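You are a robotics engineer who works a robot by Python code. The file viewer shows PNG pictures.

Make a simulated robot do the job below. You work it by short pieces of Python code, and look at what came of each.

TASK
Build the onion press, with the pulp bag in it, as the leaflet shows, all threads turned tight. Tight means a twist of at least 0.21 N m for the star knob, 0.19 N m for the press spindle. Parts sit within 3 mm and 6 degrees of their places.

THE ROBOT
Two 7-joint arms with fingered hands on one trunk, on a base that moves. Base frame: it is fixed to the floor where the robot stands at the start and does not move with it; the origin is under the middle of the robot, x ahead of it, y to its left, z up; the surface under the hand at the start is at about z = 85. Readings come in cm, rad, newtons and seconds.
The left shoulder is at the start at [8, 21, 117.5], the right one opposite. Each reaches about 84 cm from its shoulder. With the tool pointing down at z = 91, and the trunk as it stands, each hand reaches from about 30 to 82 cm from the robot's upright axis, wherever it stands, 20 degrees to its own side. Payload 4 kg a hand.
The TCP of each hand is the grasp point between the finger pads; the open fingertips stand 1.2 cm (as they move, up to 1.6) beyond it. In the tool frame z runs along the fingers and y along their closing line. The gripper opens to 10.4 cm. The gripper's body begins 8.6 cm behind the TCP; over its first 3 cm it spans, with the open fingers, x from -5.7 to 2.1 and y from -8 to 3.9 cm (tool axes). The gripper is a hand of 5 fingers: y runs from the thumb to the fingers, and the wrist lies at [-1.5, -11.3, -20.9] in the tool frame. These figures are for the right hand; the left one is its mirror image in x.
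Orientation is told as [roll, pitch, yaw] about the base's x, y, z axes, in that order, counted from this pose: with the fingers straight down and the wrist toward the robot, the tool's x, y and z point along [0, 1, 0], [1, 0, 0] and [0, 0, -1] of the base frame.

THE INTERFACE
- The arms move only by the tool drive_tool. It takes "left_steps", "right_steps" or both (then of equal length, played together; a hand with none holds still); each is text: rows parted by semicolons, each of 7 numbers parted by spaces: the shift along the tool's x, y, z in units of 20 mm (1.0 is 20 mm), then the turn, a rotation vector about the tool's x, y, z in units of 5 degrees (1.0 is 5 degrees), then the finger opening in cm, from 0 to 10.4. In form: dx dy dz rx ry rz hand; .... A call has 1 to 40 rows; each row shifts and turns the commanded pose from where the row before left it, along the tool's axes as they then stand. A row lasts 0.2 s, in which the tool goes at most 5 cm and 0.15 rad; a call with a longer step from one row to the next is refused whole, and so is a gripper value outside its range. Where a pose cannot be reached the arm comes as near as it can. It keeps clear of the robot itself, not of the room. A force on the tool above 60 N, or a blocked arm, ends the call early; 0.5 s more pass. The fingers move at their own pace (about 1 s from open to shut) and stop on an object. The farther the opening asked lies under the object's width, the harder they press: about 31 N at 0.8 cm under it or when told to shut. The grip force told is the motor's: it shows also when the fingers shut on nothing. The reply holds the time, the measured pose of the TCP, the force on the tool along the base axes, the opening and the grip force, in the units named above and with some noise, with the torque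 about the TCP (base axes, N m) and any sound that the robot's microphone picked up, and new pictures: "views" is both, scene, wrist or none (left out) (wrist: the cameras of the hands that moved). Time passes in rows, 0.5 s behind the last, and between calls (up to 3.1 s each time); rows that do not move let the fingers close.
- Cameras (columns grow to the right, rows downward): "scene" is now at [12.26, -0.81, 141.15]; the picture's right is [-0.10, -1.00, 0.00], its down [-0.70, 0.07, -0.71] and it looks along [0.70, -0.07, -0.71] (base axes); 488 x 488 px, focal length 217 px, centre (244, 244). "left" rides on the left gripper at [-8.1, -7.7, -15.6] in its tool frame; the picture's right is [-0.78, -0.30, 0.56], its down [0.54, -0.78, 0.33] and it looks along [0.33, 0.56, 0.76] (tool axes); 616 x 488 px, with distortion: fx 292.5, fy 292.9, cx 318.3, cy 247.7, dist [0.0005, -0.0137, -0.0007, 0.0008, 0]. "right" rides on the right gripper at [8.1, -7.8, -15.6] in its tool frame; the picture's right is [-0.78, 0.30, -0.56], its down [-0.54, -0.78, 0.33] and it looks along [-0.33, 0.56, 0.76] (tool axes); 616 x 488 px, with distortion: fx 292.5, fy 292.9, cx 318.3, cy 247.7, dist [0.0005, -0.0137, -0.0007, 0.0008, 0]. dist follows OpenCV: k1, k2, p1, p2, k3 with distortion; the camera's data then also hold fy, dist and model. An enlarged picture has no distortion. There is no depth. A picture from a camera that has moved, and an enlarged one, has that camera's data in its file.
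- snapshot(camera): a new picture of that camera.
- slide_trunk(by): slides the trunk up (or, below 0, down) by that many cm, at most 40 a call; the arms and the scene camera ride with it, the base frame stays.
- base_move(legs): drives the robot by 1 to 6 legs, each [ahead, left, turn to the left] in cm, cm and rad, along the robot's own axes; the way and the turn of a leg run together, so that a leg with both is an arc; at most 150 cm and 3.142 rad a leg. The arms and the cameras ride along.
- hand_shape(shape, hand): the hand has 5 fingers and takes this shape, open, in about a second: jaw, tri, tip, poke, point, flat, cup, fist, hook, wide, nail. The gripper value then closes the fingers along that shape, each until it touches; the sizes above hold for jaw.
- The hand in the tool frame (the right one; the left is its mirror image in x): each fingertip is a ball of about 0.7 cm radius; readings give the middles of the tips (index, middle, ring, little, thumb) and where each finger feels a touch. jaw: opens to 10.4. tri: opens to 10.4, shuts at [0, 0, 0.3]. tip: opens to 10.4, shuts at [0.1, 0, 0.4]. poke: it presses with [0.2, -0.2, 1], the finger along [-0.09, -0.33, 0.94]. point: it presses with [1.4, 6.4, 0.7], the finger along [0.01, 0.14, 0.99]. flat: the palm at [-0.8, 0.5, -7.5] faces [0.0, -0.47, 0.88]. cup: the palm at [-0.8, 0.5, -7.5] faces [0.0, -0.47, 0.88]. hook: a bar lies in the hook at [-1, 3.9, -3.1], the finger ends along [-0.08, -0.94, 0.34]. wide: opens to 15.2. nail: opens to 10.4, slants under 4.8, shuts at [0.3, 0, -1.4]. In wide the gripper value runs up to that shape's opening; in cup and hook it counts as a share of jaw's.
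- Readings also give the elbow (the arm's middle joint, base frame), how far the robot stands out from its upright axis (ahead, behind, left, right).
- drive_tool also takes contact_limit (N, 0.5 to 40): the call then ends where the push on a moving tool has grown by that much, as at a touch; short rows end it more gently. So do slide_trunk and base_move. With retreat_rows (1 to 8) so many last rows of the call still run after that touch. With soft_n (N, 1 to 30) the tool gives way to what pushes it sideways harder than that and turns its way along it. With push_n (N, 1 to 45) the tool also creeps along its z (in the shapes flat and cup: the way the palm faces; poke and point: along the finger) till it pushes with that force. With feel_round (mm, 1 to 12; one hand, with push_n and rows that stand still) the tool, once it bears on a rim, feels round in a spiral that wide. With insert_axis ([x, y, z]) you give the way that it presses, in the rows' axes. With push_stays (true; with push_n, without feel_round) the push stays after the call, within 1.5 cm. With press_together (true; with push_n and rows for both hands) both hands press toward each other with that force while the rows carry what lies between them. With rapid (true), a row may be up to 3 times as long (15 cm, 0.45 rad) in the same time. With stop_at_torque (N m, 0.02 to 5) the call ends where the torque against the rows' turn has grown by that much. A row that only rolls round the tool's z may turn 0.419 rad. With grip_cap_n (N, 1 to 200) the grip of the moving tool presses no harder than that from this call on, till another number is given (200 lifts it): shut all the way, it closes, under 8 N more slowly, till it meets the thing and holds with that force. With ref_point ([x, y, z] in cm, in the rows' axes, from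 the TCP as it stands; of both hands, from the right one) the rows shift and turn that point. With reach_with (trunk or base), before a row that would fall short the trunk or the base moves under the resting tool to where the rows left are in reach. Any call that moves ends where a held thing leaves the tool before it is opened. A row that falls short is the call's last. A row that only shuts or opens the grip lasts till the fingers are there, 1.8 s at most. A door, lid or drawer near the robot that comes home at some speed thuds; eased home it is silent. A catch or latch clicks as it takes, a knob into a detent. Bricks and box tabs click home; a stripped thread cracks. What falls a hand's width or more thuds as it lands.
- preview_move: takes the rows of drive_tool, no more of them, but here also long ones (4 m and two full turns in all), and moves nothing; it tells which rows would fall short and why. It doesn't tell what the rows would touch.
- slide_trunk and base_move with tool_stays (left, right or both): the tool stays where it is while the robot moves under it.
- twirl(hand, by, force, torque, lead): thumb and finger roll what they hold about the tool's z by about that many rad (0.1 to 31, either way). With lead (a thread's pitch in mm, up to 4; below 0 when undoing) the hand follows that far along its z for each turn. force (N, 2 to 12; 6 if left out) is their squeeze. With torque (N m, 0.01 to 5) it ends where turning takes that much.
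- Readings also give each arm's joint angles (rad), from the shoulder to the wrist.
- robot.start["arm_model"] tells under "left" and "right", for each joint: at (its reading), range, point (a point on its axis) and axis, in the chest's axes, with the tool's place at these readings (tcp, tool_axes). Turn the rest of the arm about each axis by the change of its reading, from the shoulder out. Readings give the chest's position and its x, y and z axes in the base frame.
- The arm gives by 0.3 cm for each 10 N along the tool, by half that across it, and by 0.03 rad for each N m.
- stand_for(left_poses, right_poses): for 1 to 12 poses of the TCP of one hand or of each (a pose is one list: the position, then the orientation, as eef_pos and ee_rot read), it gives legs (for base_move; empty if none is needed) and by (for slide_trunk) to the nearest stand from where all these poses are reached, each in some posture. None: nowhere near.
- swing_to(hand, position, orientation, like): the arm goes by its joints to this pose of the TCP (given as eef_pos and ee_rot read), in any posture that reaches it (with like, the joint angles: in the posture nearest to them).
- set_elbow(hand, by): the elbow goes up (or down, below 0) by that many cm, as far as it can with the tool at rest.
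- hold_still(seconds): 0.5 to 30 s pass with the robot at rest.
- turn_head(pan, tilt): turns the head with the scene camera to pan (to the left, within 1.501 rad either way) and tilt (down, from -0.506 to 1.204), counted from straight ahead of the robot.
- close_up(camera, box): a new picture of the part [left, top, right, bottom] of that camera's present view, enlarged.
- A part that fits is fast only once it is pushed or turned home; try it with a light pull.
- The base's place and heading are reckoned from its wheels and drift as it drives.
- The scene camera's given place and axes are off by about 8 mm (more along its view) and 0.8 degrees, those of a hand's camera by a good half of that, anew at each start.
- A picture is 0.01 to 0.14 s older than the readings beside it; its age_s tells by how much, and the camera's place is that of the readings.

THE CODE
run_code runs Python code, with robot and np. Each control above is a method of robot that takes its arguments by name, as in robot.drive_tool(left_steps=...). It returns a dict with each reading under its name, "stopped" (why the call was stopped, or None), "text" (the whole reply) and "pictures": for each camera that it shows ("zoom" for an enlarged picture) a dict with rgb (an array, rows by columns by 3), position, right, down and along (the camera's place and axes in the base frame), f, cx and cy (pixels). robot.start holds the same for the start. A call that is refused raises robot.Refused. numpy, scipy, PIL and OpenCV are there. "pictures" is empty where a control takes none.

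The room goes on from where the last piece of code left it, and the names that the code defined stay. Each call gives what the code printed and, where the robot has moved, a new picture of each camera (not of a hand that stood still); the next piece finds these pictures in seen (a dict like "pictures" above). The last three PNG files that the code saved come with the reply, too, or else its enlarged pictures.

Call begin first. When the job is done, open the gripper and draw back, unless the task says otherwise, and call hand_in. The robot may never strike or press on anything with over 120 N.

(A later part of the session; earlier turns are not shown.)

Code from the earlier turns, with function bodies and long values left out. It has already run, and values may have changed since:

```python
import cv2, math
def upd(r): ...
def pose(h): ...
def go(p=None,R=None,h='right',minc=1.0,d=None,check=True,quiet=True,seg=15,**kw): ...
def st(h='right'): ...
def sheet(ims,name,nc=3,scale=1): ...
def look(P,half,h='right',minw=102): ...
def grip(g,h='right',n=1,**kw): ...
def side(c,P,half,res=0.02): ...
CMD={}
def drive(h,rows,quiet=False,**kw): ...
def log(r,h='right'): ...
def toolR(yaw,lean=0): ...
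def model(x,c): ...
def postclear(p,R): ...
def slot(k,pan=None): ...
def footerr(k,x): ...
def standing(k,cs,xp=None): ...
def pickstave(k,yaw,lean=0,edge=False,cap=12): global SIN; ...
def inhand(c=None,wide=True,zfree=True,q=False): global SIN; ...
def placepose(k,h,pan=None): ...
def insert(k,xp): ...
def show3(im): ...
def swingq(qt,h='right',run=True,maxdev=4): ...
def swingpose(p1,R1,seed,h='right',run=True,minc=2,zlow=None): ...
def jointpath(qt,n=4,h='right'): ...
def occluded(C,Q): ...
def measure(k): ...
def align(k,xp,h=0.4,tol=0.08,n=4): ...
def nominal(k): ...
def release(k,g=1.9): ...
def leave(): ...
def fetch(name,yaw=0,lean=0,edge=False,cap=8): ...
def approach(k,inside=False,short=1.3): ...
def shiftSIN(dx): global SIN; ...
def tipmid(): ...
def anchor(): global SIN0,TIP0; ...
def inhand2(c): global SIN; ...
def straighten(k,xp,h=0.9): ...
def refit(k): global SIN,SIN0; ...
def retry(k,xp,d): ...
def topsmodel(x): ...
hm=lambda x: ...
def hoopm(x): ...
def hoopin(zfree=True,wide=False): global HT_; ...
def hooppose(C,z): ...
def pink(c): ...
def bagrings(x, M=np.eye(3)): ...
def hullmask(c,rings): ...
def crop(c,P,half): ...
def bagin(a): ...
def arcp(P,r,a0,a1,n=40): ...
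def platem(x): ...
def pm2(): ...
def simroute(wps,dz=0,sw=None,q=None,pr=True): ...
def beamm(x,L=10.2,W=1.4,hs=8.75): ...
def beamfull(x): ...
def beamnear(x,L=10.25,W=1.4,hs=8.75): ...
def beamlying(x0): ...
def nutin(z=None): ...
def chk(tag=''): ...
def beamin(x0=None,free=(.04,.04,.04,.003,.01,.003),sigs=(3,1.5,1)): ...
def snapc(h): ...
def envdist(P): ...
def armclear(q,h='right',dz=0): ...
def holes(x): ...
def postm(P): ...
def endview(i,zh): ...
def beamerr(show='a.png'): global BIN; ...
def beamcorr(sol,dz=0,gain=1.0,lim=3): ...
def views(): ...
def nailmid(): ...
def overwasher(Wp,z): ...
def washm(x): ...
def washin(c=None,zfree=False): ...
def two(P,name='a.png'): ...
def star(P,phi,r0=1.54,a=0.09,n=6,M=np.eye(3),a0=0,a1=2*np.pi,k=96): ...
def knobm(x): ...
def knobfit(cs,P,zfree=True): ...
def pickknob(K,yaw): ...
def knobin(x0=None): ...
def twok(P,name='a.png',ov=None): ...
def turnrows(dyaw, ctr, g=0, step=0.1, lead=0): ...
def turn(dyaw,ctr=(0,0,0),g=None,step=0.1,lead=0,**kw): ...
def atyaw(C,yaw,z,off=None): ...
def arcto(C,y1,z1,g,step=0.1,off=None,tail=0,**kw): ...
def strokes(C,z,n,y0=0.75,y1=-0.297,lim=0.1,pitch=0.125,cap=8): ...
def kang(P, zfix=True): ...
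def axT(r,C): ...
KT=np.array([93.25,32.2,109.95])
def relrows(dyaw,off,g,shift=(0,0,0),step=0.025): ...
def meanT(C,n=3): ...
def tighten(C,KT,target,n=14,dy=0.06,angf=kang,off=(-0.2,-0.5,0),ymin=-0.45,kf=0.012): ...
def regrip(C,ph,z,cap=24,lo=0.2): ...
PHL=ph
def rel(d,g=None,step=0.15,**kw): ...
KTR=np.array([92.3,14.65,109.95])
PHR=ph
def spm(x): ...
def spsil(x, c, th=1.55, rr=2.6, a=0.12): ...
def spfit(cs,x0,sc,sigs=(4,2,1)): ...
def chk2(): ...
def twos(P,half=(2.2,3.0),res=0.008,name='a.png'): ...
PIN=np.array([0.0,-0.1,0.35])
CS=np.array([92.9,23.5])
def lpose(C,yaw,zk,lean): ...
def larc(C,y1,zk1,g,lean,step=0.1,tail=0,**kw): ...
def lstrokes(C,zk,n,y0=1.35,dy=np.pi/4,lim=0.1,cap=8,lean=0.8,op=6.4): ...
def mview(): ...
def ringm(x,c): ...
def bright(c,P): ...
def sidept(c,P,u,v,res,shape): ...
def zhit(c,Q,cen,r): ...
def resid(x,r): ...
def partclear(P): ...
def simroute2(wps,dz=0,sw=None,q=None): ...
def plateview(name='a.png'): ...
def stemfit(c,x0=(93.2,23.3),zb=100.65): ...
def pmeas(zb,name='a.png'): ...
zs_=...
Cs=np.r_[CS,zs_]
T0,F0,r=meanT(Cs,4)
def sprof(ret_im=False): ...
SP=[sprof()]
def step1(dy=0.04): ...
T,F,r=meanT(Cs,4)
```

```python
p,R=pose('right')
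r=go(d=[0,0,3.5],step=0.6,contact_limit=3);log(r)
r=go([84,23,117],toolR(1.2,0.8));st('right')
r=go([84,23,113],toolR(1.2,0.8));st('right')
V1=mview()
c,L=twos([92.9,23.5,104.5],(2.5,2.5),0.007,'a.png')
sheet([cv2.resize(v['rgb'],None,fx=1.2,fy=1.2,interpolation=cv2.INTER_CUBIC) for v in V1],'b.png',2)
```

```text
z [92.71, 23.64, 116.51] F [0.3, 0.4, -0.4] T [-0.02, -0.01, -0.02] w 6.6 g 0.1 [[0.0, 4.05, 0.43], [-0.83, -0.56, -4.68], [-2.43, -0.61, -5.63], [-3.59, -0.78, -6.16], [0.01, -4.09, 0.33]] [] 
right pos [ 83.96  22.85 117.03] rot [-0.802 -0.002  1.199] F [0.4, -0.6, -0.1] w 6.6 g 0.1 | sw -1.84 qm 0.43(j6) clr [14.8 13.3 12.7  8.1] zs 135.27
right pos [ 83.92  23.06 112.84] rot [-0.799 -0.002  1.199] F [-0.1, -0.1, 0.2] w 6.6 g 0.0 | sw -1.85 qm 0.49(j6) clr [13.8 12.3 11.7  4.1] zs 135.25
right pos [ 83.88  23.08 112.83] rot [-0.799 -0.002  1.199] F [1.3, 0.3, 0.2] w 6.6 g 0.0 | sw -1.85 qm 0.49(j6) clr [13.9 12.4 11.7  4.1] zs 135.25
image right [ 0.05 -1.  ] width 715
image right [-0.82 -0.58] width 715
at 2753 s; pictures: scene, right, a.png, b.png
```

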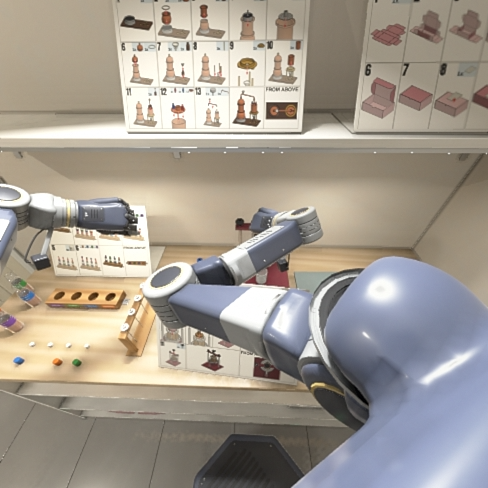

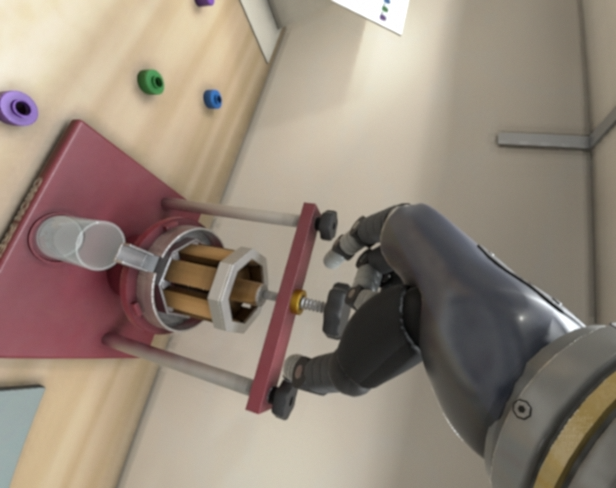

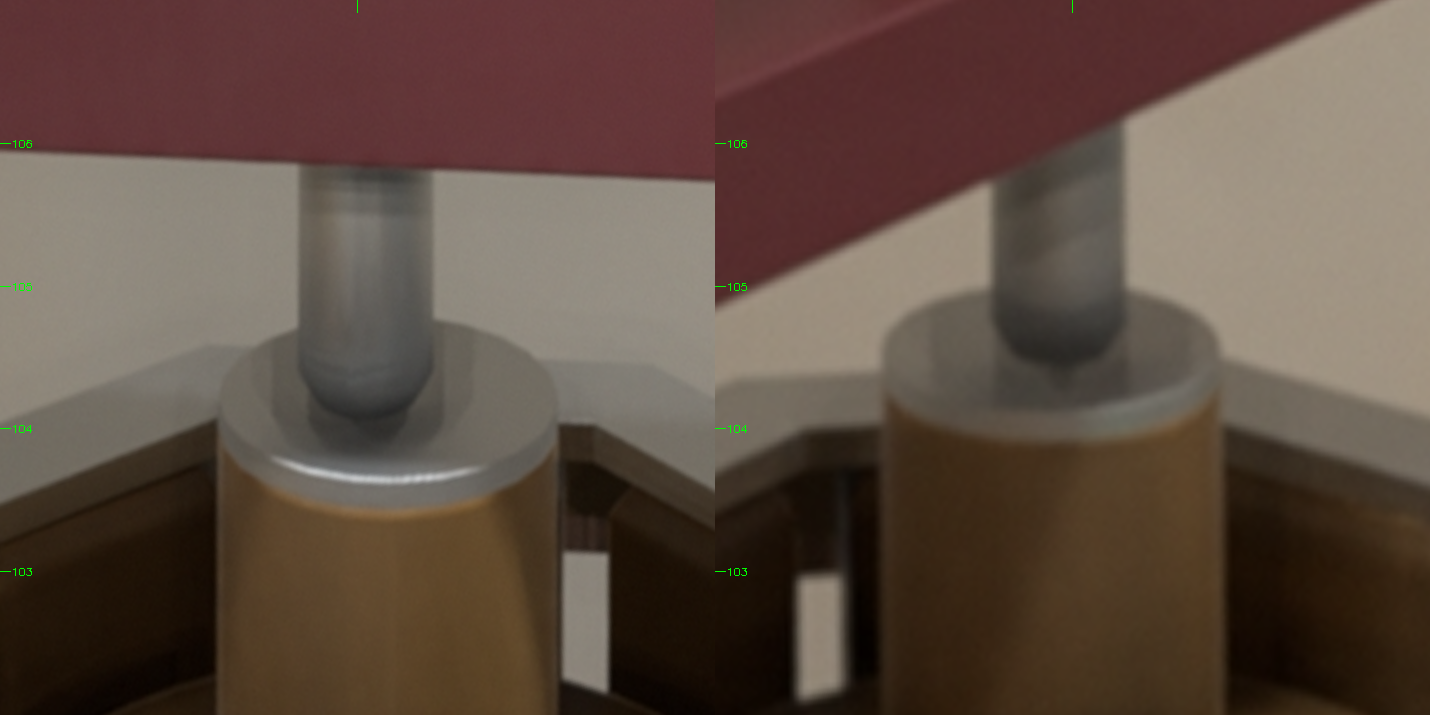

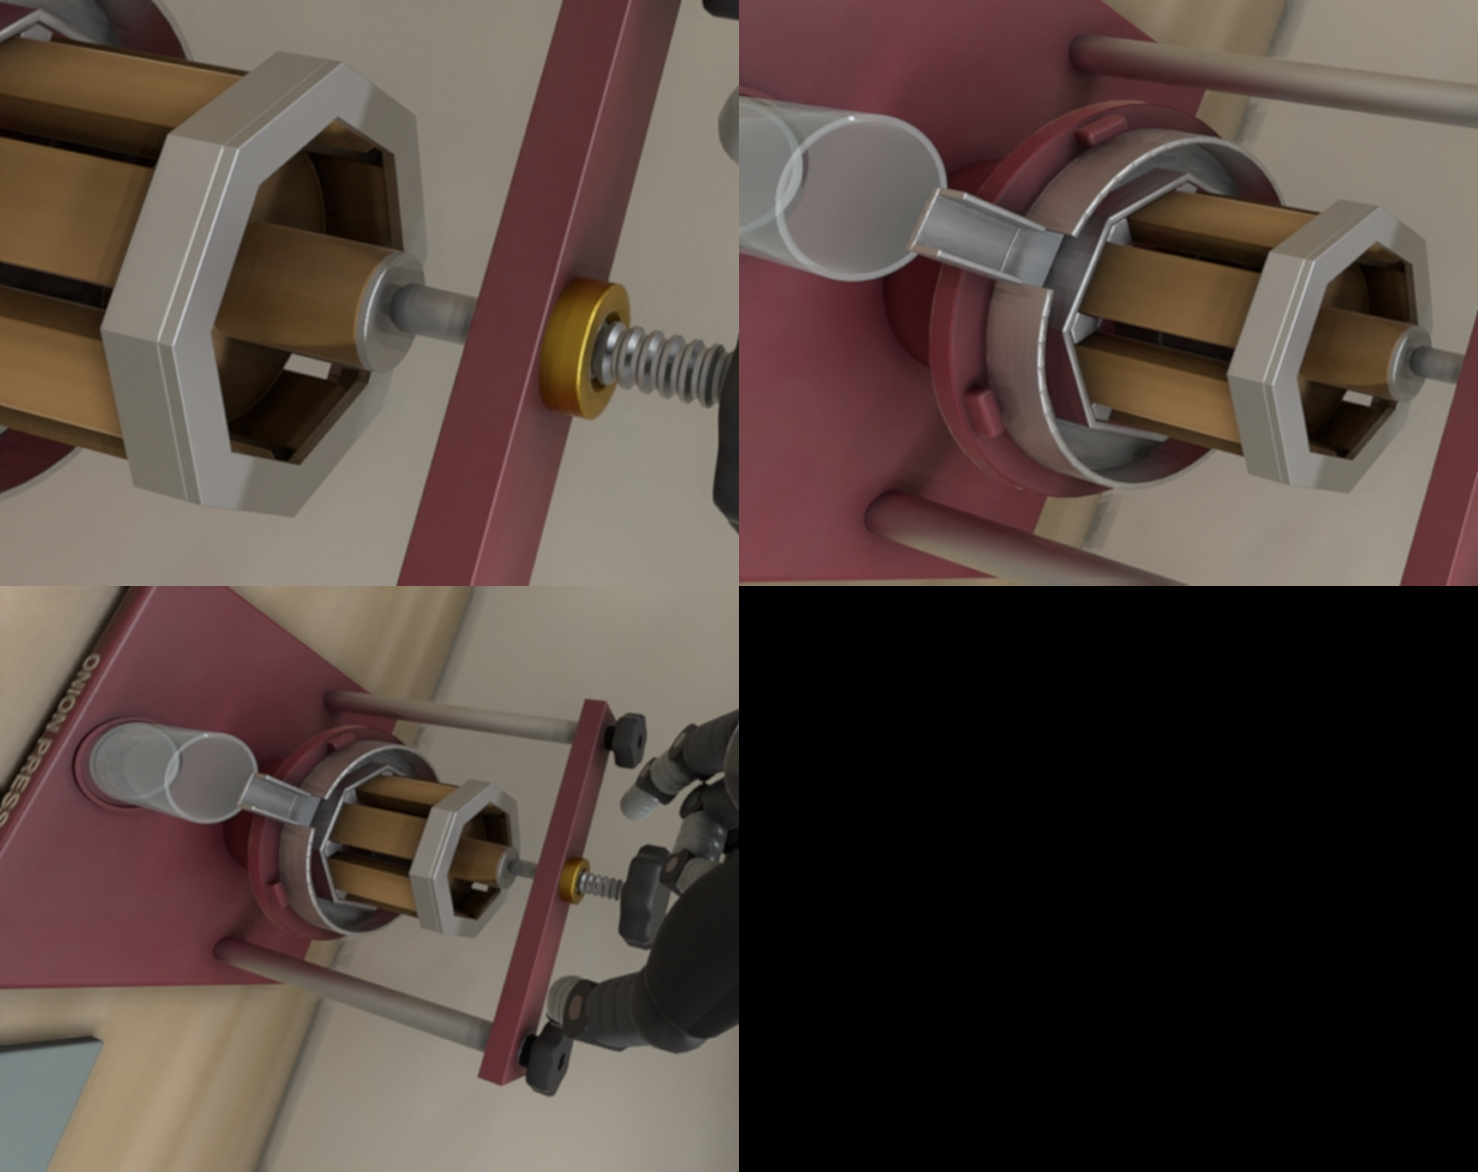

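```python
print(KT,KTR,PHL,PHR)
r=go([83,22,117],toolR(0.8,0.6));st('right')
r=go([82,21,116],toolR(0.3,0.1));st('right')
r=upd(robot.hold_still(seconds=0.6))
for K in (KT,KTR):
    try: print(kang(K))
    except Exception as e: print(e)
c=look([93,23.4,102],14)
ims=[c['rgb']]
for K in (KT,KTR):
    k=look(np.array(K)-[0,0,1],3.0);ims.append(k['rgb'])
    k=look(np.array(K)-[0,0,1],3.0,'left');ims.append(k['rgb'])
sheet(ims,'a.png',3)
```

```text
],
        [-0.   , -0.   , -0.   ],
        [ 0.   ,  0.   ,  0.   ]],

       [[ 0.   ,  0.   ,  0.   ],
        [ 0.   ,  0.   ,  0.   ],
        [ 0.   ,  0.   ,  0.   ],
        ...,
        [-0.001, -0.   , -0.   ],
        [-0.   , -0.   , -0.   ],
        [ 0.   ,  0.   ,  0.   ]],

       [[ 0.   ,  0.   ,  0.   ],
        [ 0.   ,  0.   ,  0.   ],
        [ 0.   ,  0.   ,  0.   ],
        ...,
        [-0.001, -0.   , -0.   ],
        [-0.   , -0.   , -0.   ],
        [ 0.   ,  0.   ,  0.   ]],

       ...,

       [[ 0.   ,  0.   ,  0.   ],
        [-0.   , -0.   , -0.   ],
        [-0.   , -0.   , -0.   ],
        ...,
        [-0.   , -0.   , -0.   ],
        [-0.   , -0.   , -0.   ],
        [ 0.   ,  0.   ,  0.   ]],

       [[ 0.   ,  0.   ,  0.   ],
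        [-0.   , -0.   , -0.   ],
        [-0.   , -0.   , -0.   ],
        ...,
        [-0.   , -0.   , -0.   ],
        [-0.   , -0.   , -0.   ],
        [ 0.   ,  0.   ,  0.   ]],

       [[ 0.   ,  0.   ,  0.   ],
        [-0.   , -0.   , -0.   ],
        [-0.   , -0.   , -0.   ],
        ...,
        [-0.   , -0.   , -0.   ],
        [-0.   , -0.   , -0.   ],
        [ 0.   ,  0.   ,  0.   ]]], shape=(488, 616, 3), dtype=float32), array([[[0.   , 0.   , 0.   ],
        [0.   , 0.   , 0.   ],
        [0.   , 0.   , 0.   ],
        ...,
        [0.   , 0.   , 0.   ],
        [0.   , 0.   , 0.   ],
        [0.   , 0.   , 0.   ]],

       [[0.   , 0.   , 0.   ],
        [0.   , 0.   , 0.   ],
        [0.   , 0.   , 0.   ],
        ...,
        [0.   , 0.   , 0.   ],
        [0.   , 0.   , 0.   ],
        [0.   , 0.   , 0.   ]],

       [[0.001, 0.001, 0.001],
        [0.001, 0.001, 0.001],
        [0.001, 0.001, 0.001],
        ...,
        [0.   , 0.   , 0.   ],
        [0.   , 0.   , 0.   ],
        [0.   , 0.   , 0.   ]],

       ...,

       [[0.   , 0.   , 0.   ],
        [0.   , 0.   , 0.   ],
        [0.   , 0.   , 0.   ],
        ...,
        [0.001, 0.001, 0.001],
        [0.001, 0.001, 0.001],
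        [0.001, 0.001, 0.001]],

       [[0.   , 0.   , 0.   ],
        [0.   , 0.   , 0.   ],
        [0.   , 0.   , 0.   ],
        ...,
        [0.   , 0.   , 0.   ],
        [0.   , 0.   , 0.   ],
        [0.   , 0.   , 0.   ]],

       [[0.   , 0.   , 0.   ],
        [0.   , 0.   , 0.   ],
        [0.   , 0.   , 0.   ],
        ...,
        [0.   , 0.   , 0.   ],
        [0.   , 0.   , 0.   ],
        [0.   , 0.   , 0.   ]]], shape=(488, 616, 3), dtype=float32)), '_g2.5': (array([[[ 0.   ,  0.   ,  0.   ],
        [ 0.   ,  0.   ,  0.   ],
        [ 0.   ,  0.001,  0.001],
        ...,
        [-0.001, -0.001, -0.001],
        [-0.001, -0.   , -0.   ],
        [ 0.   ,  0.   ,  0.   ]],

       [[ 0.   ,  0.   ,  0.   ],
        [ 0.   ,  0.   ,  0.   ],
        [ 0.   ,  0.001,  0.001],
        ...,
        [-0.001, -0.001, -0.001],
        [-0.001, -0.   , -0.   ],
        [ 0.   ,  0.   ,  0.   ]],

       [[ 0.   ,  0.   ,  0.   ],
        [ 0.   ,  0.   ,  0.   ],
        [ 0.   ,  0.001,  0.001],
        ...,
        [-0.001, -0.001, -0.001],
        [-0.001, -0.   , -0.   ],
        [ 0.   ,  0.   ,  0.   ]],

       ...,

       [[ 0.   ,  0.   ,  0.   ],
        [-0.   , -0.   , -0.   ],
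        [-0.   , -0.001, -0.001],
        ...,
        [-0.001, -0.002, -0.002],
        [-0.001, -0.001, -0.001],
        [ 0.   ,  0.   ,  0.   ]],

       [[ 0.   ,  0.   ,  0.   ],
        [-0.   , -0.   , -0.   ],
        [-0.001, -0.001, -0.001],
        ...,
        [-0.001, -0.002, -0.001],
        [-0.001, -0.001, -0.001],
        [ 0.   ,  0.   ,  0.   ]],

       [[ 0.   ,  0.   ,  0.   ],
        [-0.   , -0.   , -0.   ],
        [-0.001, -0.001, -0.001],
        ...,
        [-0.001, -0.001, -0.001],
        [-0.001, -0.001, -0.001],
        [ 0.   ,  0.   ,  0.   ]]], shape=(488, 616, 3), dtype=float32), array([[[ 0.   ,  0.   ,  0.   ],
        [ 0.   ,  0.   ,  0.   ],
        [ 0.   ,  0.   ,  0.   ],
        ...,
        [ 0.   ,  0.   ,  0.   ],
        [ 0.   ,  0.   ,  0.   ],
        [ 0.   ,  0.   ,  0.   ]],

       [[ 0.001,  0.   ,  0.001],
        [ 0.001,  0.   ,  0.001],
        [ 0.001,  0.   ,  0.001],
        ...,
        [ 0.   ,  0.   ,  0.   ],
        [ 0.   ,  0.   ,  0.   ],
        [ 0.   ,  0.   ,  0.   ]],

       [[ 0.001,  0.001,  0.001],
        [ 0.001,  0.001,  0.001],
        [ 0.001,  0.001,  0.001],
        ...,
        [ 0.   ,  0.001,  0.001],
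        [ 0.   ,  0.001,  0.001],
        [ 0.   ,  0.001,  0.001]],

       ...,

       [[ 0.001,  0.001,  0.001],
        [ 0.001,  0.001,  0.001],
        [ 0.001,  0.001,  0.001],
        ...,
        [-0.   , -0.   ,  0.   ],
        [-0.   , -0.   ,  0.001],
        [-0.   , -0.   ,  0.001]],

       [[ 0.   ,  0.   ,  0.   ],
        [ 0.   ,  0.   ,  0.   ],
        [ 0.   ,  0.   ,  0.   ],
        ...,
        [-0.   , -0.   ,  0.   ],
        [-0.   , -0.   ,  0.   ],
        [-0.   , -0.   ,  0.   ]],

       [[ 0.   ,  0.   ,  0.   ],
        [ 0.   ,  0.   ,  0.   ],
        [ 0.   ,  0.   ,  0.   ],
        ...,
        [ 0.   ,  0.   ,  0.   ],
        [ 0.   ,  0.   ,  0.   ],
        [ 0.   ,  0.   ,  0.   ]]], shape=(488, 616, 3), dtype=float32)), '_g1.5': (array([[[ 0.   ,  0.   ,  0.   ],
        [ 0.002,  0.   ,  0.003],
        [ 0.001,  0.001,  0.003],
        ...,
        [-0.002, -0.   ,  0.   ],
        [-0.001,  0.   ,  0.   ],
        [ 0.   ,  0.   ,  0.   ]],

       [[ 0.   ,  0.   ,  0.   ],
        [ 0.002,  0.   ,  0.003],
        [ 0.001,  0.001,  0.003],
        ...,
        [-0.002, -0.   ,  0.   ],
        [-0.001,  0.   ,  0.   ],
        [ 0.   ,  0.   ,  0.   ]],

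       [[ 0.   ,  0.   ,  0.   ],
        [ 0.001,  0.   ,  0.002],
        [ 0.001,  0.001,  0.002],
        ...,
        [-0.002,  0.   , -0.   ],
        [-0.001,  0.   ,  0.   ],
        [ 0.   ,  0.   ,  0.   ]],

       ...,

       [[ 0.   ,  0.   ,  0.   ],
        [-0.001, -0.001, -0.001],
        [-0.001, -0.001, -0.001],
        ...,
        [-0.004, -0.004, -0.004],
        [-0.002, -0.002, -0.003],
        [ 0.   ,  0.   ,  0.   ]],

       [[ 0.   ,  0.   ,  0.   ],
        [-0.001, -0.001, -0.001],
        [-0.001, -0.001, -0.001],
        ...,
        [-0.004, -0.004, -0.004],
        [-0.003, -0.003, -0.003],
        [ 0.   ,  0.   ,  0.   ]],

       [[ 0.   ,  0.   ,  0.   ],
        [-0.001, -0.001, -0.001],
        [-0.001, -0.001, -0.001],
        ...,
        [-0.004, -0.004, -0.004],
        [-0.003, -0.003, -0.003],
        [ 0.   ,  0.   ,  0.   ]]], shape=(488, 616, 3), dtype=float32), array([[[ 0.   ,  0.   ,  0.   ],
        [ 0.   ,  0.   ,  0.   ],
        [ 0.   ,  0.   ,  0.   ],
        ...,
        [ 0.   ,  0.   ,  0.   ],
        [ 0.   ,  0.   ,  0.   ],
        [ 0.   ,  0.   ,  0.   ]],

       [[ 0.001,  0.   ,  0.001],
        [ 0.001,  0.   ,  0.001],
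        [ 0.   ,  0.   ,  0.001],
        ...,
        [ 0.   ,  0.   ,  0.   ],
        [ 0.   ,  0.   ,  0.   ],
        [ 0.   ,  0.   ,  0.   ]],

       [[ 0.002,  0.001,  0.002],
        [ 0.001,  0.001,  0.002],
        [ 0.001,  0.001,  0.002],
        ...,
        [ 0.   ,  0.001,  0.001],
        [ 0.001,  0.001,  0.001],
        [ 0.001,  0.001,  0.   ]],

       ...,

       [[ 0.001,  0.002,  0.001],
        [ 0.001,  0.001,  0.001],
        [ 0.001,  0.001,  0.001],
        ...,
        [-0.001, -0.001, -0.   ],
        [-0.001, -0.002, -0.   ],
        [-0.001, -0.002, -0.   ]],

       [[ 0.001,  0.001,  0.   ],
        [ 0.001,  0.001,  0.   ],
        [ 0.   ,  0.001,  0.   ],
        ...,
        [-0.001, -0.001, -0.001],
        [-0.001, -0.001, -0.001],
        [-0.001, -0.001, -0.001]],

       [[ 0.   ,  0.   ,  0.   ],
        [ 0.   ,  0.   ,  0.   ],
        [ 0.   ,  0.   ,  0.   ],
        ...,
        [ 0.   ,  0.   ,  0.   ],
        [ 0.   ,  0.   ,  0.   ],
        [ 0.   ,  0.   ,  0.   ]]], shape=(488, 616, 3), dtype=float32))}, <function kang.<locals>.m at 0x7f17854c36a0>)
at 2756 s; pictures: scene, right, a.png
```

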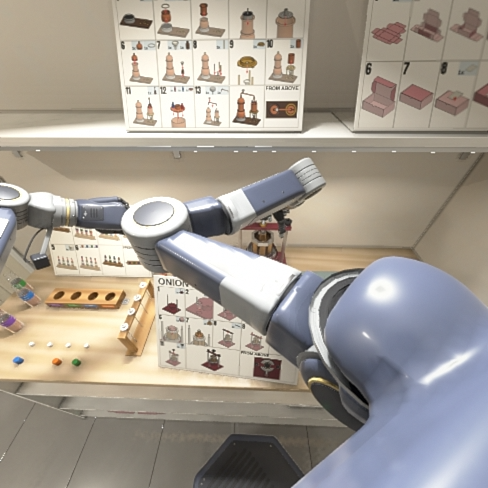

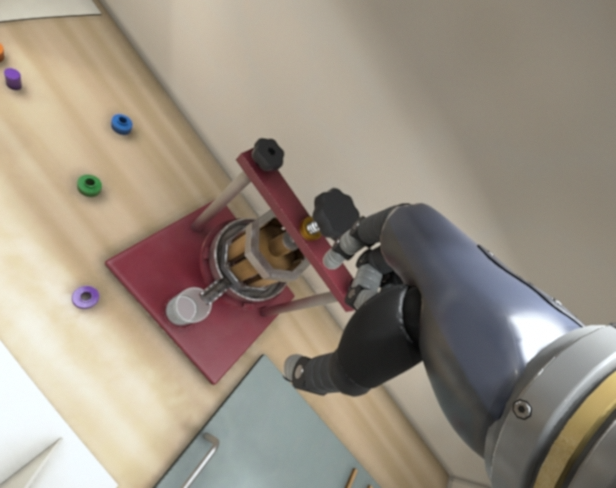

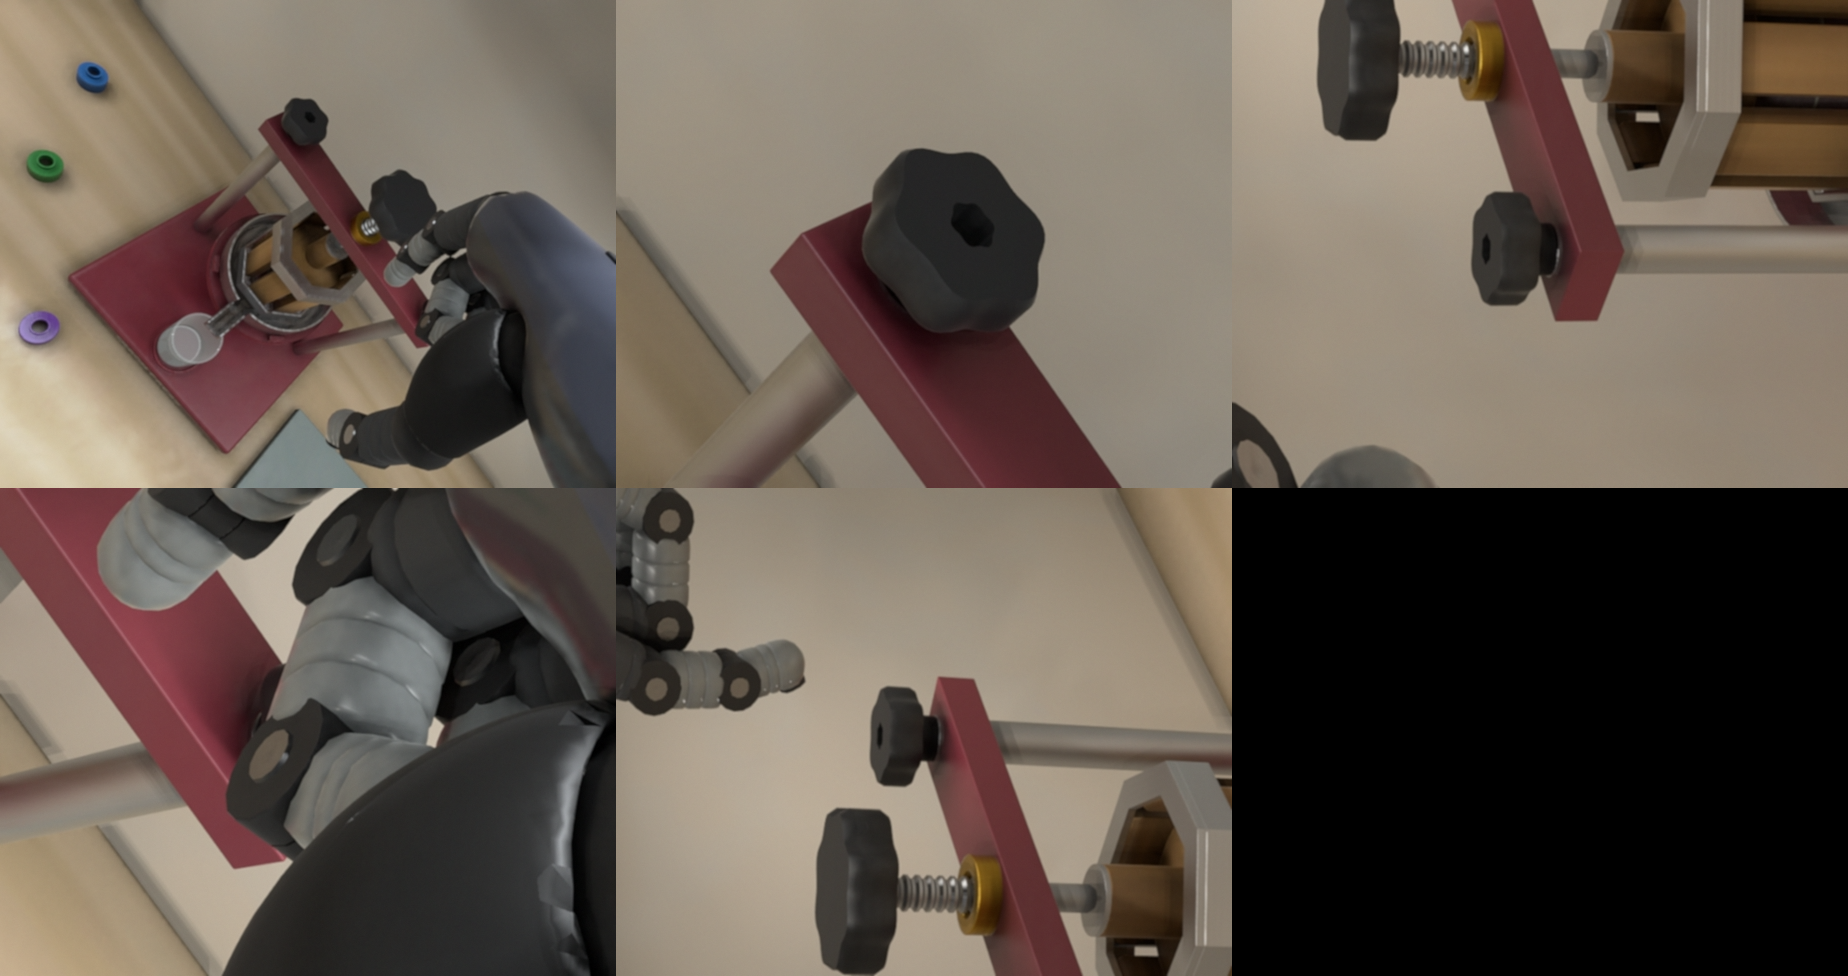

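```python
st('right');st('left')
a=kang(KT);print('left knob',round(a[0],3),round(a[2],2),'was',PHL)
r=go([82,8,115],toolR(0.5,0.15));st('right')
r=upd(robot.hold_still(seconds=0.6))
a=kang(KTR);print('right knob',round(a[0],3),round(a[2],2),'was',PHR)
```

```text
right pos [ 82.18  21.03 115.99] rot [-0.102 -0.002  0.302] F [-0.3, 0.7, 0.4] w 6.6 g 0.1 | sw -1.55 qm 0.54(j2) clr [22.2 20.7  7.3  6.2] zs 135.12
left pos [ 76.12  60.74 121.7 ] rot [ 0.752 -0.123 -1.625] F [-0.5, -0.6, 0.0] w 0.0 g 0.1 | sw -2.29 qm 0.18(j4) clr [33.4 31.9 17.4 13.1] zs 135.12
left knob 0.605 0.5 was 0.6052300236235338
right pos [ 82.01   8.12 114.88] rot [-0.154  0.003  0.5  ] F [0.5, 0.4, 0.6] w 6.6 g 0.0 | sw -1.55 qm 0.45(j6) clr [14.2 12.7  6.8  6.5] zs 135.16
right knob 0.59 0.48 was 0.5948937179336423
at 2758 s; pictures: scene, right, 2886_zoom.png, 2889_zoom.png
```

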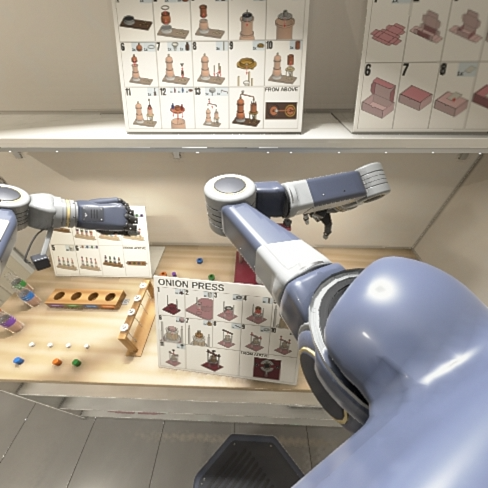

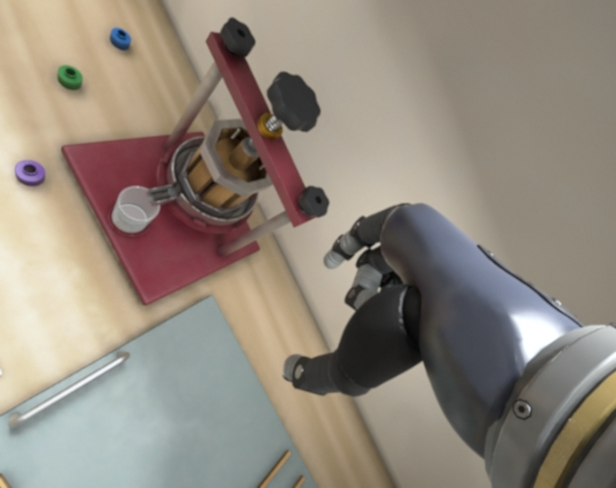

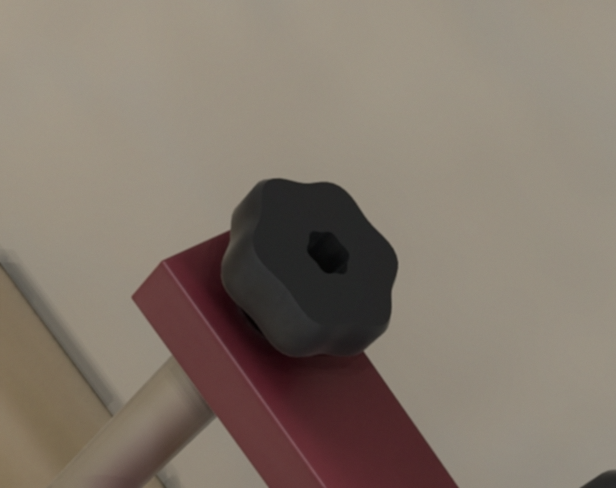

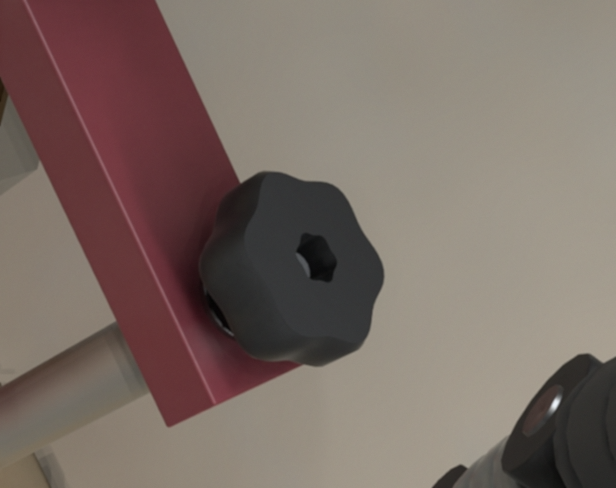

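```python
r=go(h='left',d=[-9,2,2]);st('left')
r=go([76,0,118],toolR(0.5,0.15));st('right')
r=upd(robot.hold_still(seconds=0.6))
a=robot.close_up(camera='scene',box=[155,270,300,390])['pictures']['zoom']['rgb']
b=robot.close_up(camera='scene',box=[195,335,295,390])['pictures']['zoom']['rgb']
c=look([90,23.4,98],14)['rgb']
sheet([cv2.resize(x,None,fx=1.5,fy=1.5,interpolation=cv2.INTER_CUBIC) for x in (a,b,c)],'a.png',2)
```

```text
left pos [ 67.    62.59 123.66] rot [ 0.754 -0.123 -1.625] F [-0.3, -0.5, 0.0] w 0.0 g 0.1 | sw -2.32 qm 0.62(j6) clr [38.3 36.8 26.2 14.8] zs 135.26
right pos [ 75.95   0.08 117.89] rot [-0.154  0.001  0.5  ] F [0.6, 0.0, 0.4] w 6.6 g 0.0 | sw -1.54 qm 0.24(j6) clr [11.   9.5 11.3  9. ] zs 135.66
at 2762 s; pictures: scene, right, left, a.png
```

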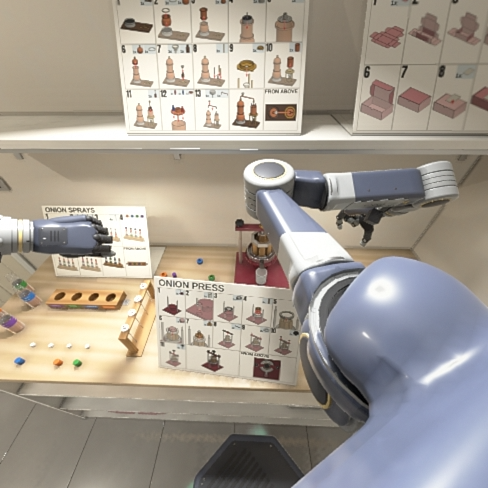

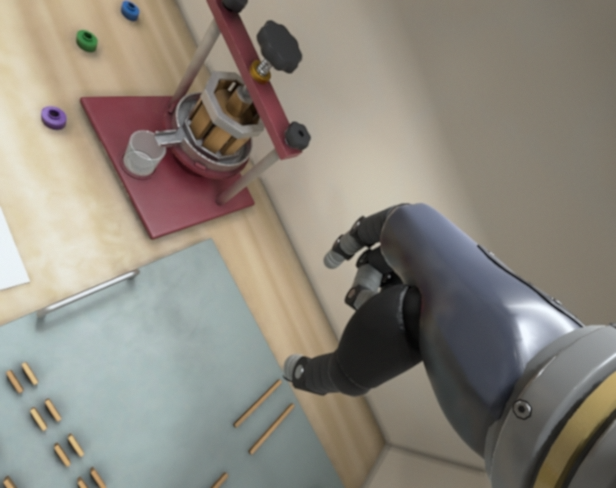

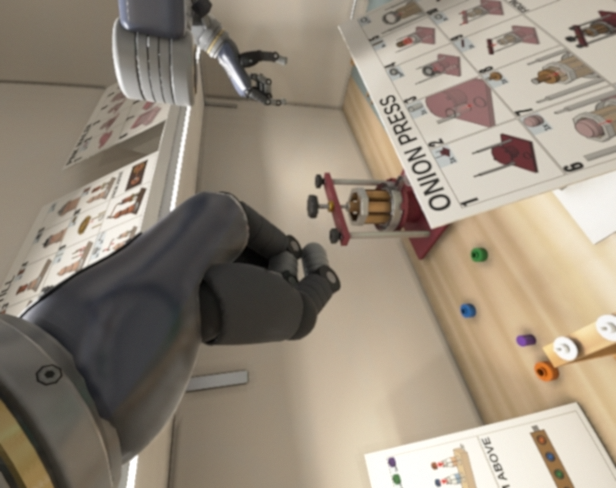

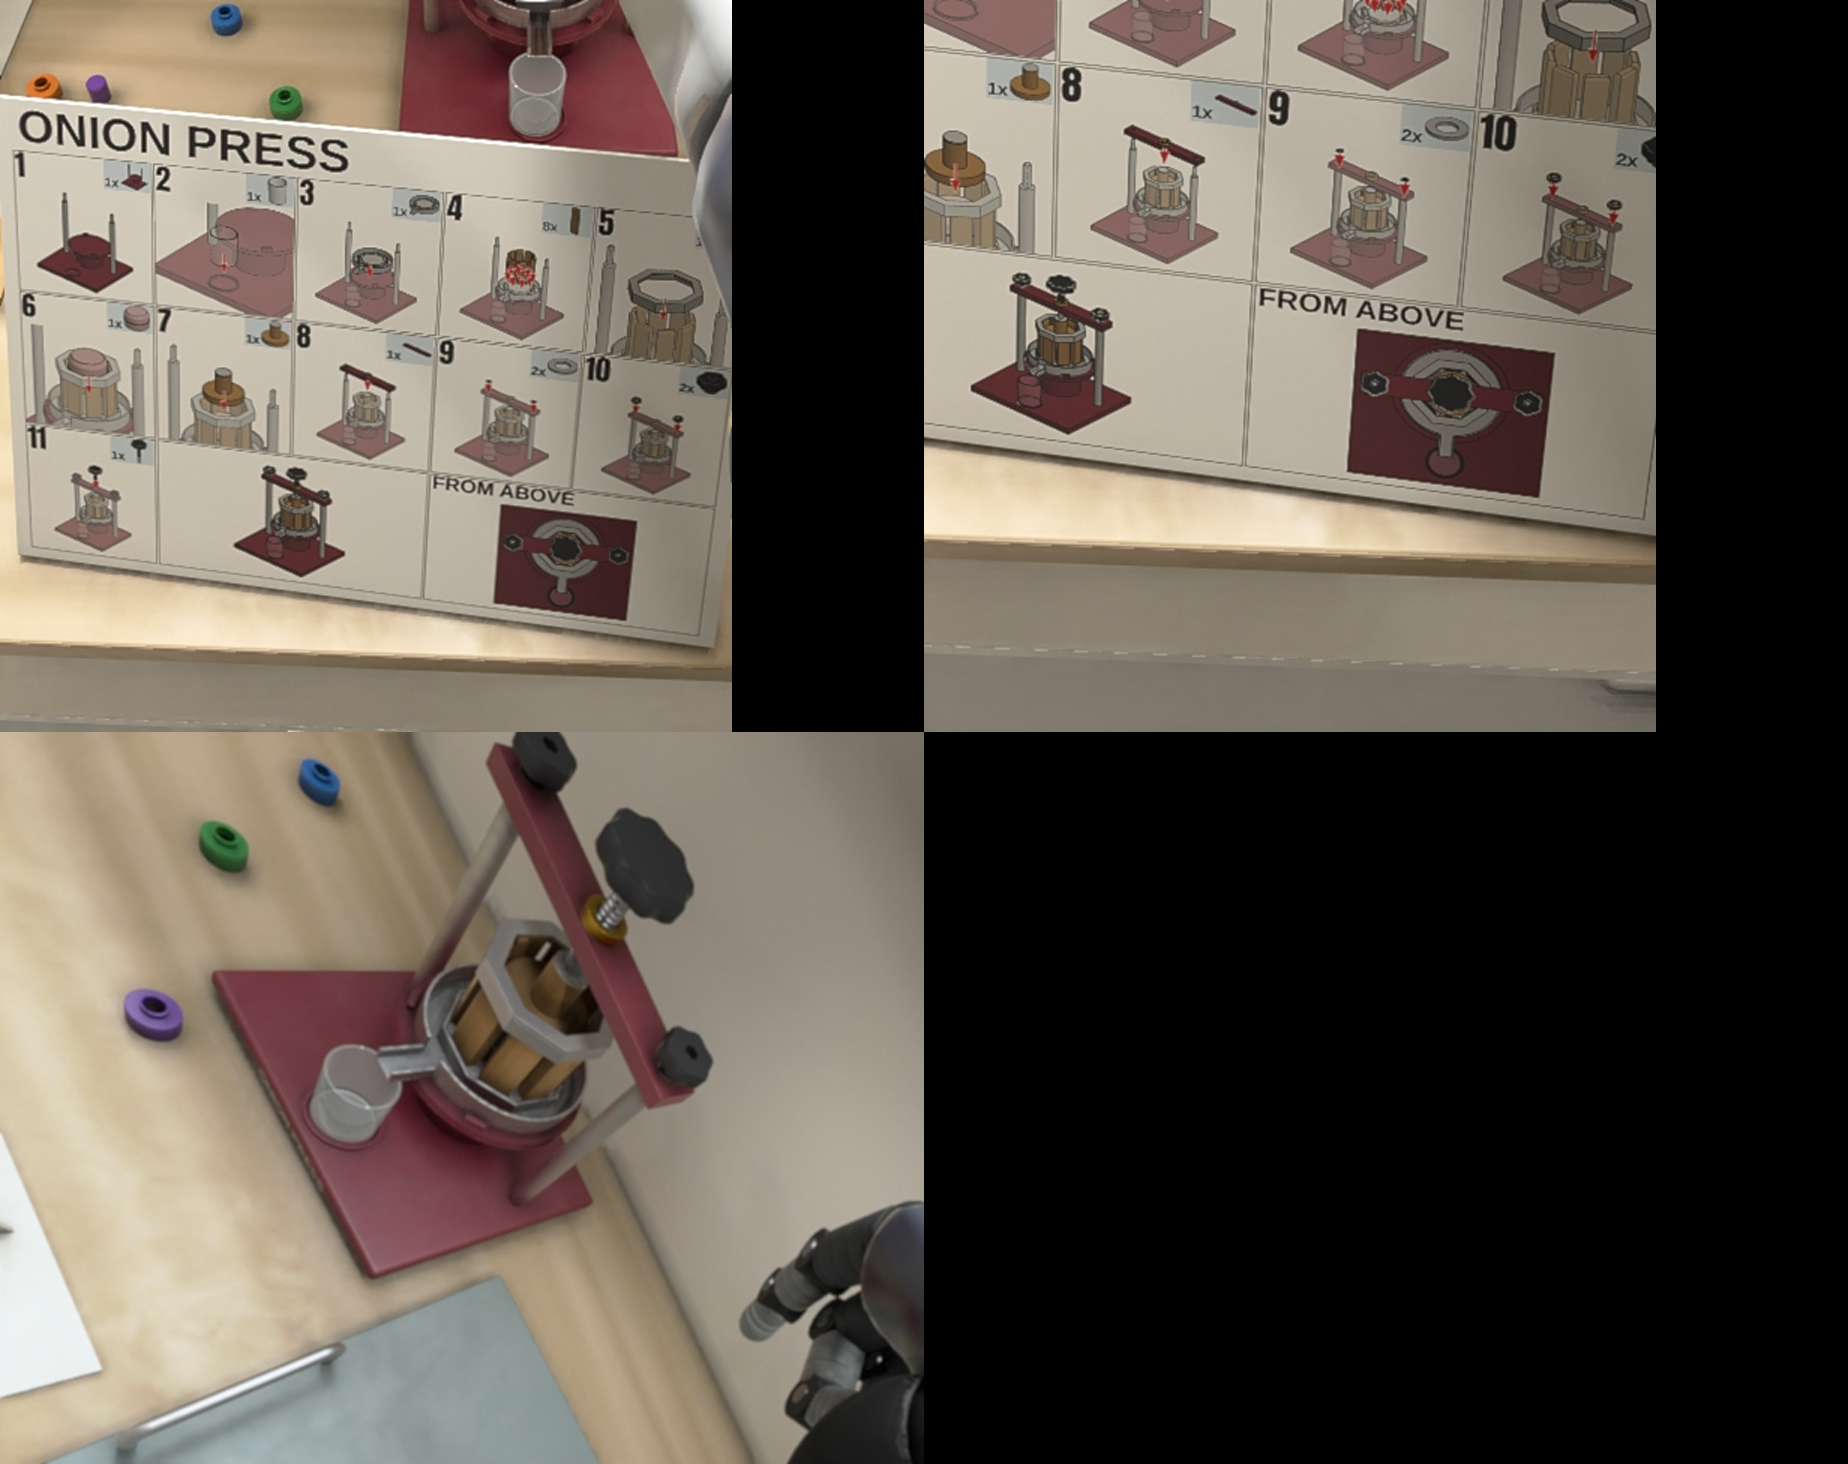

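```python
r=upd(robot.hand_shape(shape='jaw',hand='left'));print(r['stopped'])
r=upd(robot.hand_shape(shape='jaw',hand='right'));print(r['stopped'])
r=upd(robot.drive_tool(left_steps='0 0 0 0 0 0 10',right_steps='0 0 0 0 0 0 10',grip_cap_n=200));print(r['stopped'])
r=upd(robot.hold_still(seconds=5));print(r['text'][:1500])
st('right');st('left')
c=look([90,23.4,99],14)['rgb'];L=look([91,23.4,102],12,'left')['rgb']
sheet([cv2.resize(x,None,fx=1.4,fy=1.4,interpolation=cv2.INTER_CUBIC) for x in (c,L)],'a.png',2)
```

```text
None
None
None
time_s: 2769.8
left_eef_pos: [67.01, 62.59, 123.66]
left_ee_rot: [0.754, -0.122, -1.623]
left_contact_force: [-0.5, -0.3, 0.2]
left_mean force: [-0.16, -0.07, -0.07]
left_torque: [-0.02, -0.02, 0.02]
left_width: 9.77
left_grip_force: 0.1
left_shape: jaw
left_fingertips: [[-0.68, 5.58, 0.37], [1.08, 5.75, 0.48], [2.7, 5.78, -0.02], [4.35, 5.62, -1.78], [-0.03, -5.87, 0.21]]
left_joint angles: [0.141, 1.33, -0.885, 0.913, 1.827, -1.368, -1.93]
left_elbow: [26.49, 73.77, 126.99]
right_eef_pos: [75.97, 0.06, 117.89]
right_ee_rot: [-0.154, 0.003, 0.5]
right_contact_force: [-0.7, 0.5, 0.8]
right_mean force: [-0.01, -0.09, -0.06]
right_torque: [0.01, -0.01, 0.0]
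right_width: 9.82
right_grip_force: 0.0
right_shape: jaw
right_fingertips: [[0.6, 5.41, 0.43], [-1.16, 5.71, 0.43], [-2.64, 5.69, -0.08], [-4.14, 5.34, -1.72], [0.05, -5.8, 0.18]]
right_joint angles: [0.565, 1.655, 1.52, 1.696, -1.012, -1.766, -2.014]
right_elbow: [65.84, 25.92, 137.61]
trunk travel left (down, up): [-73.1, 10.9]
robot x, y, heading: [16.97, 30.01, 0.727]
stands out: [64.9, 27.0, 34.1, 67.3]
chest position: [17.33, 29.84, 135.66]
chest axes: [[0.7484, 0.6633, -0.0029], [-0.6633, 0.7484, 0.0012], [0.003, 0.001, 1.0]]
head pan, tilt: [-0.75, 0.75]
right pos [ 75.97   0.06 117.89] rot [-0.154  0.003  0.5  ] F [-0.7, 0.5, 0.8] w 9.82 g 0.0 | sw -1.54 qm 0.24(j6) clr [11.   9.5 11.3  8.9] zs 135.66
left pos [ 67.01  62.59 123.66] rot [ 0.754 -0.122 -1.623] F [-0.5, -0.3, 0.2] w 9.77 g 0.1 | sw -2.29 qm 0.64(j6) clr [38.9 37.4 26.4 14.8] zs 135.66
at 2770 s; pictures: scene, right, left, a.png
```

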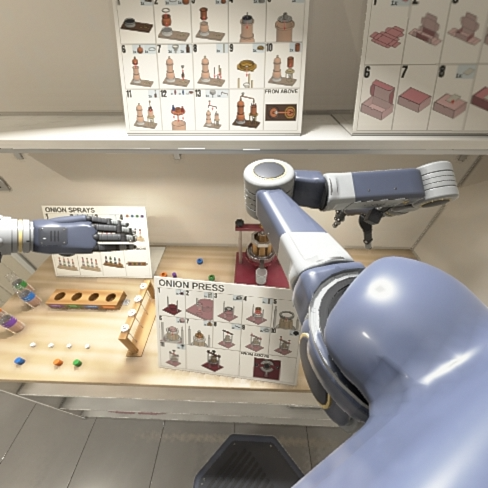

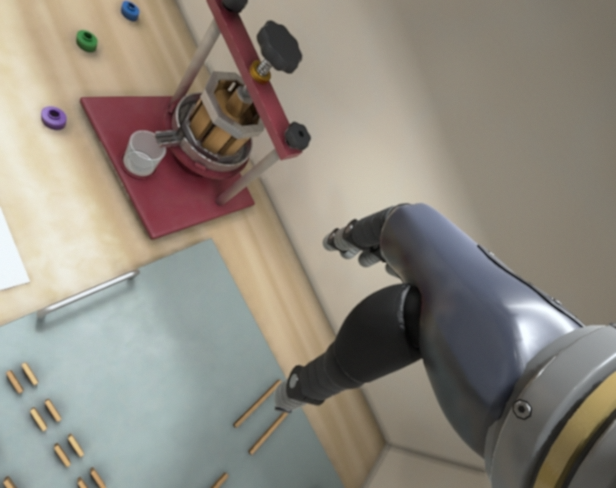

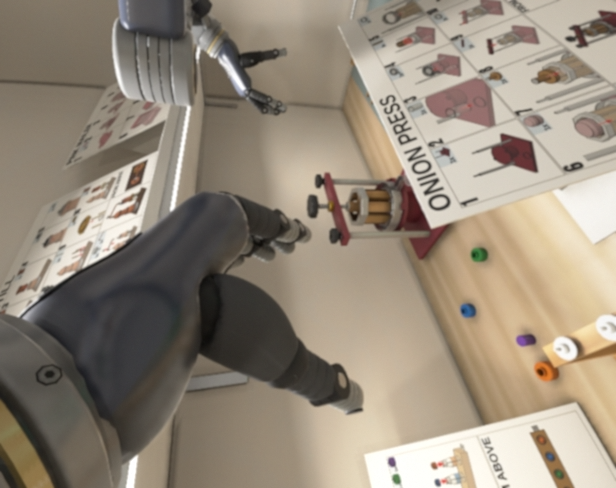

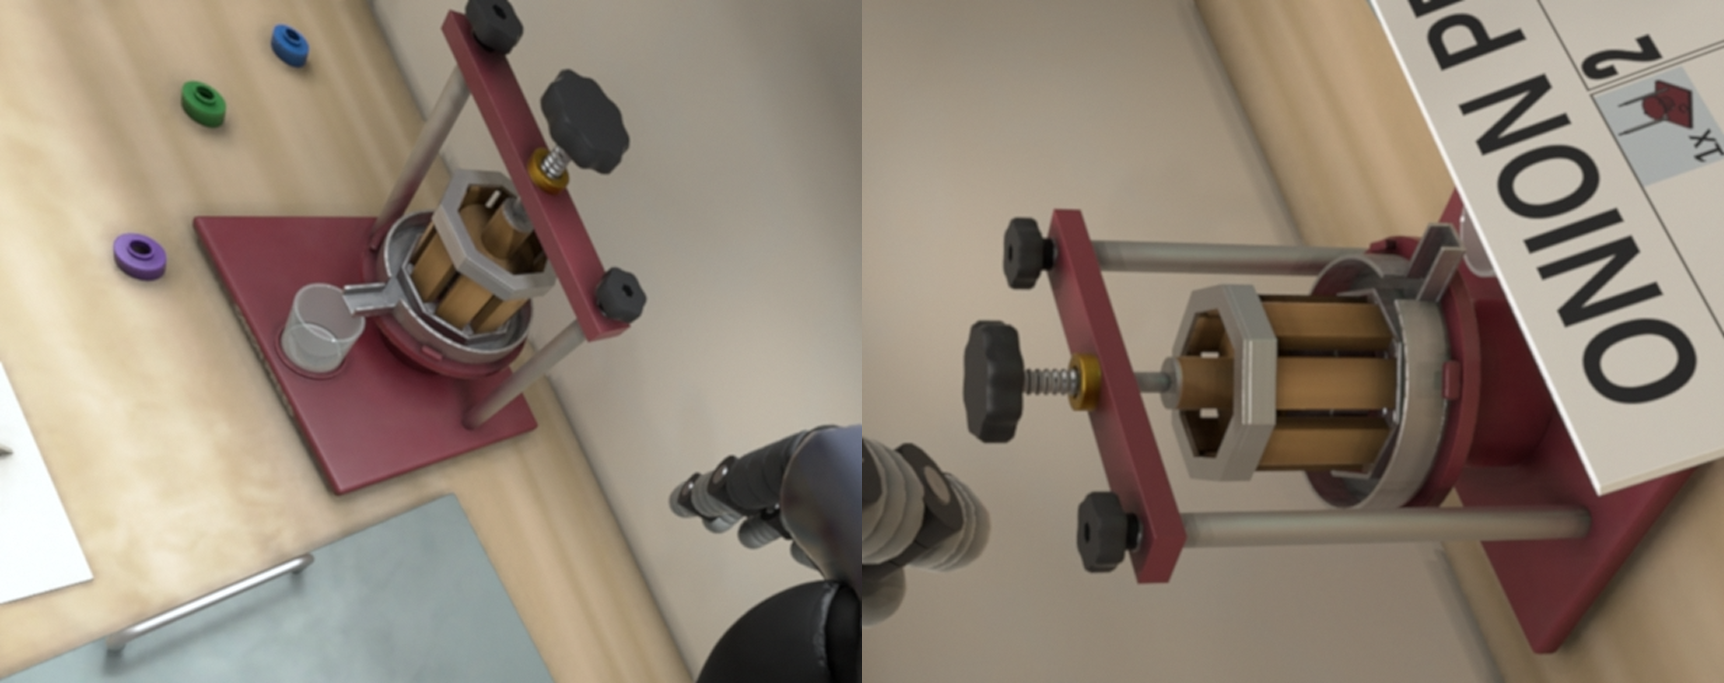

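Request:
hand_in()

```text
Handed in.
```

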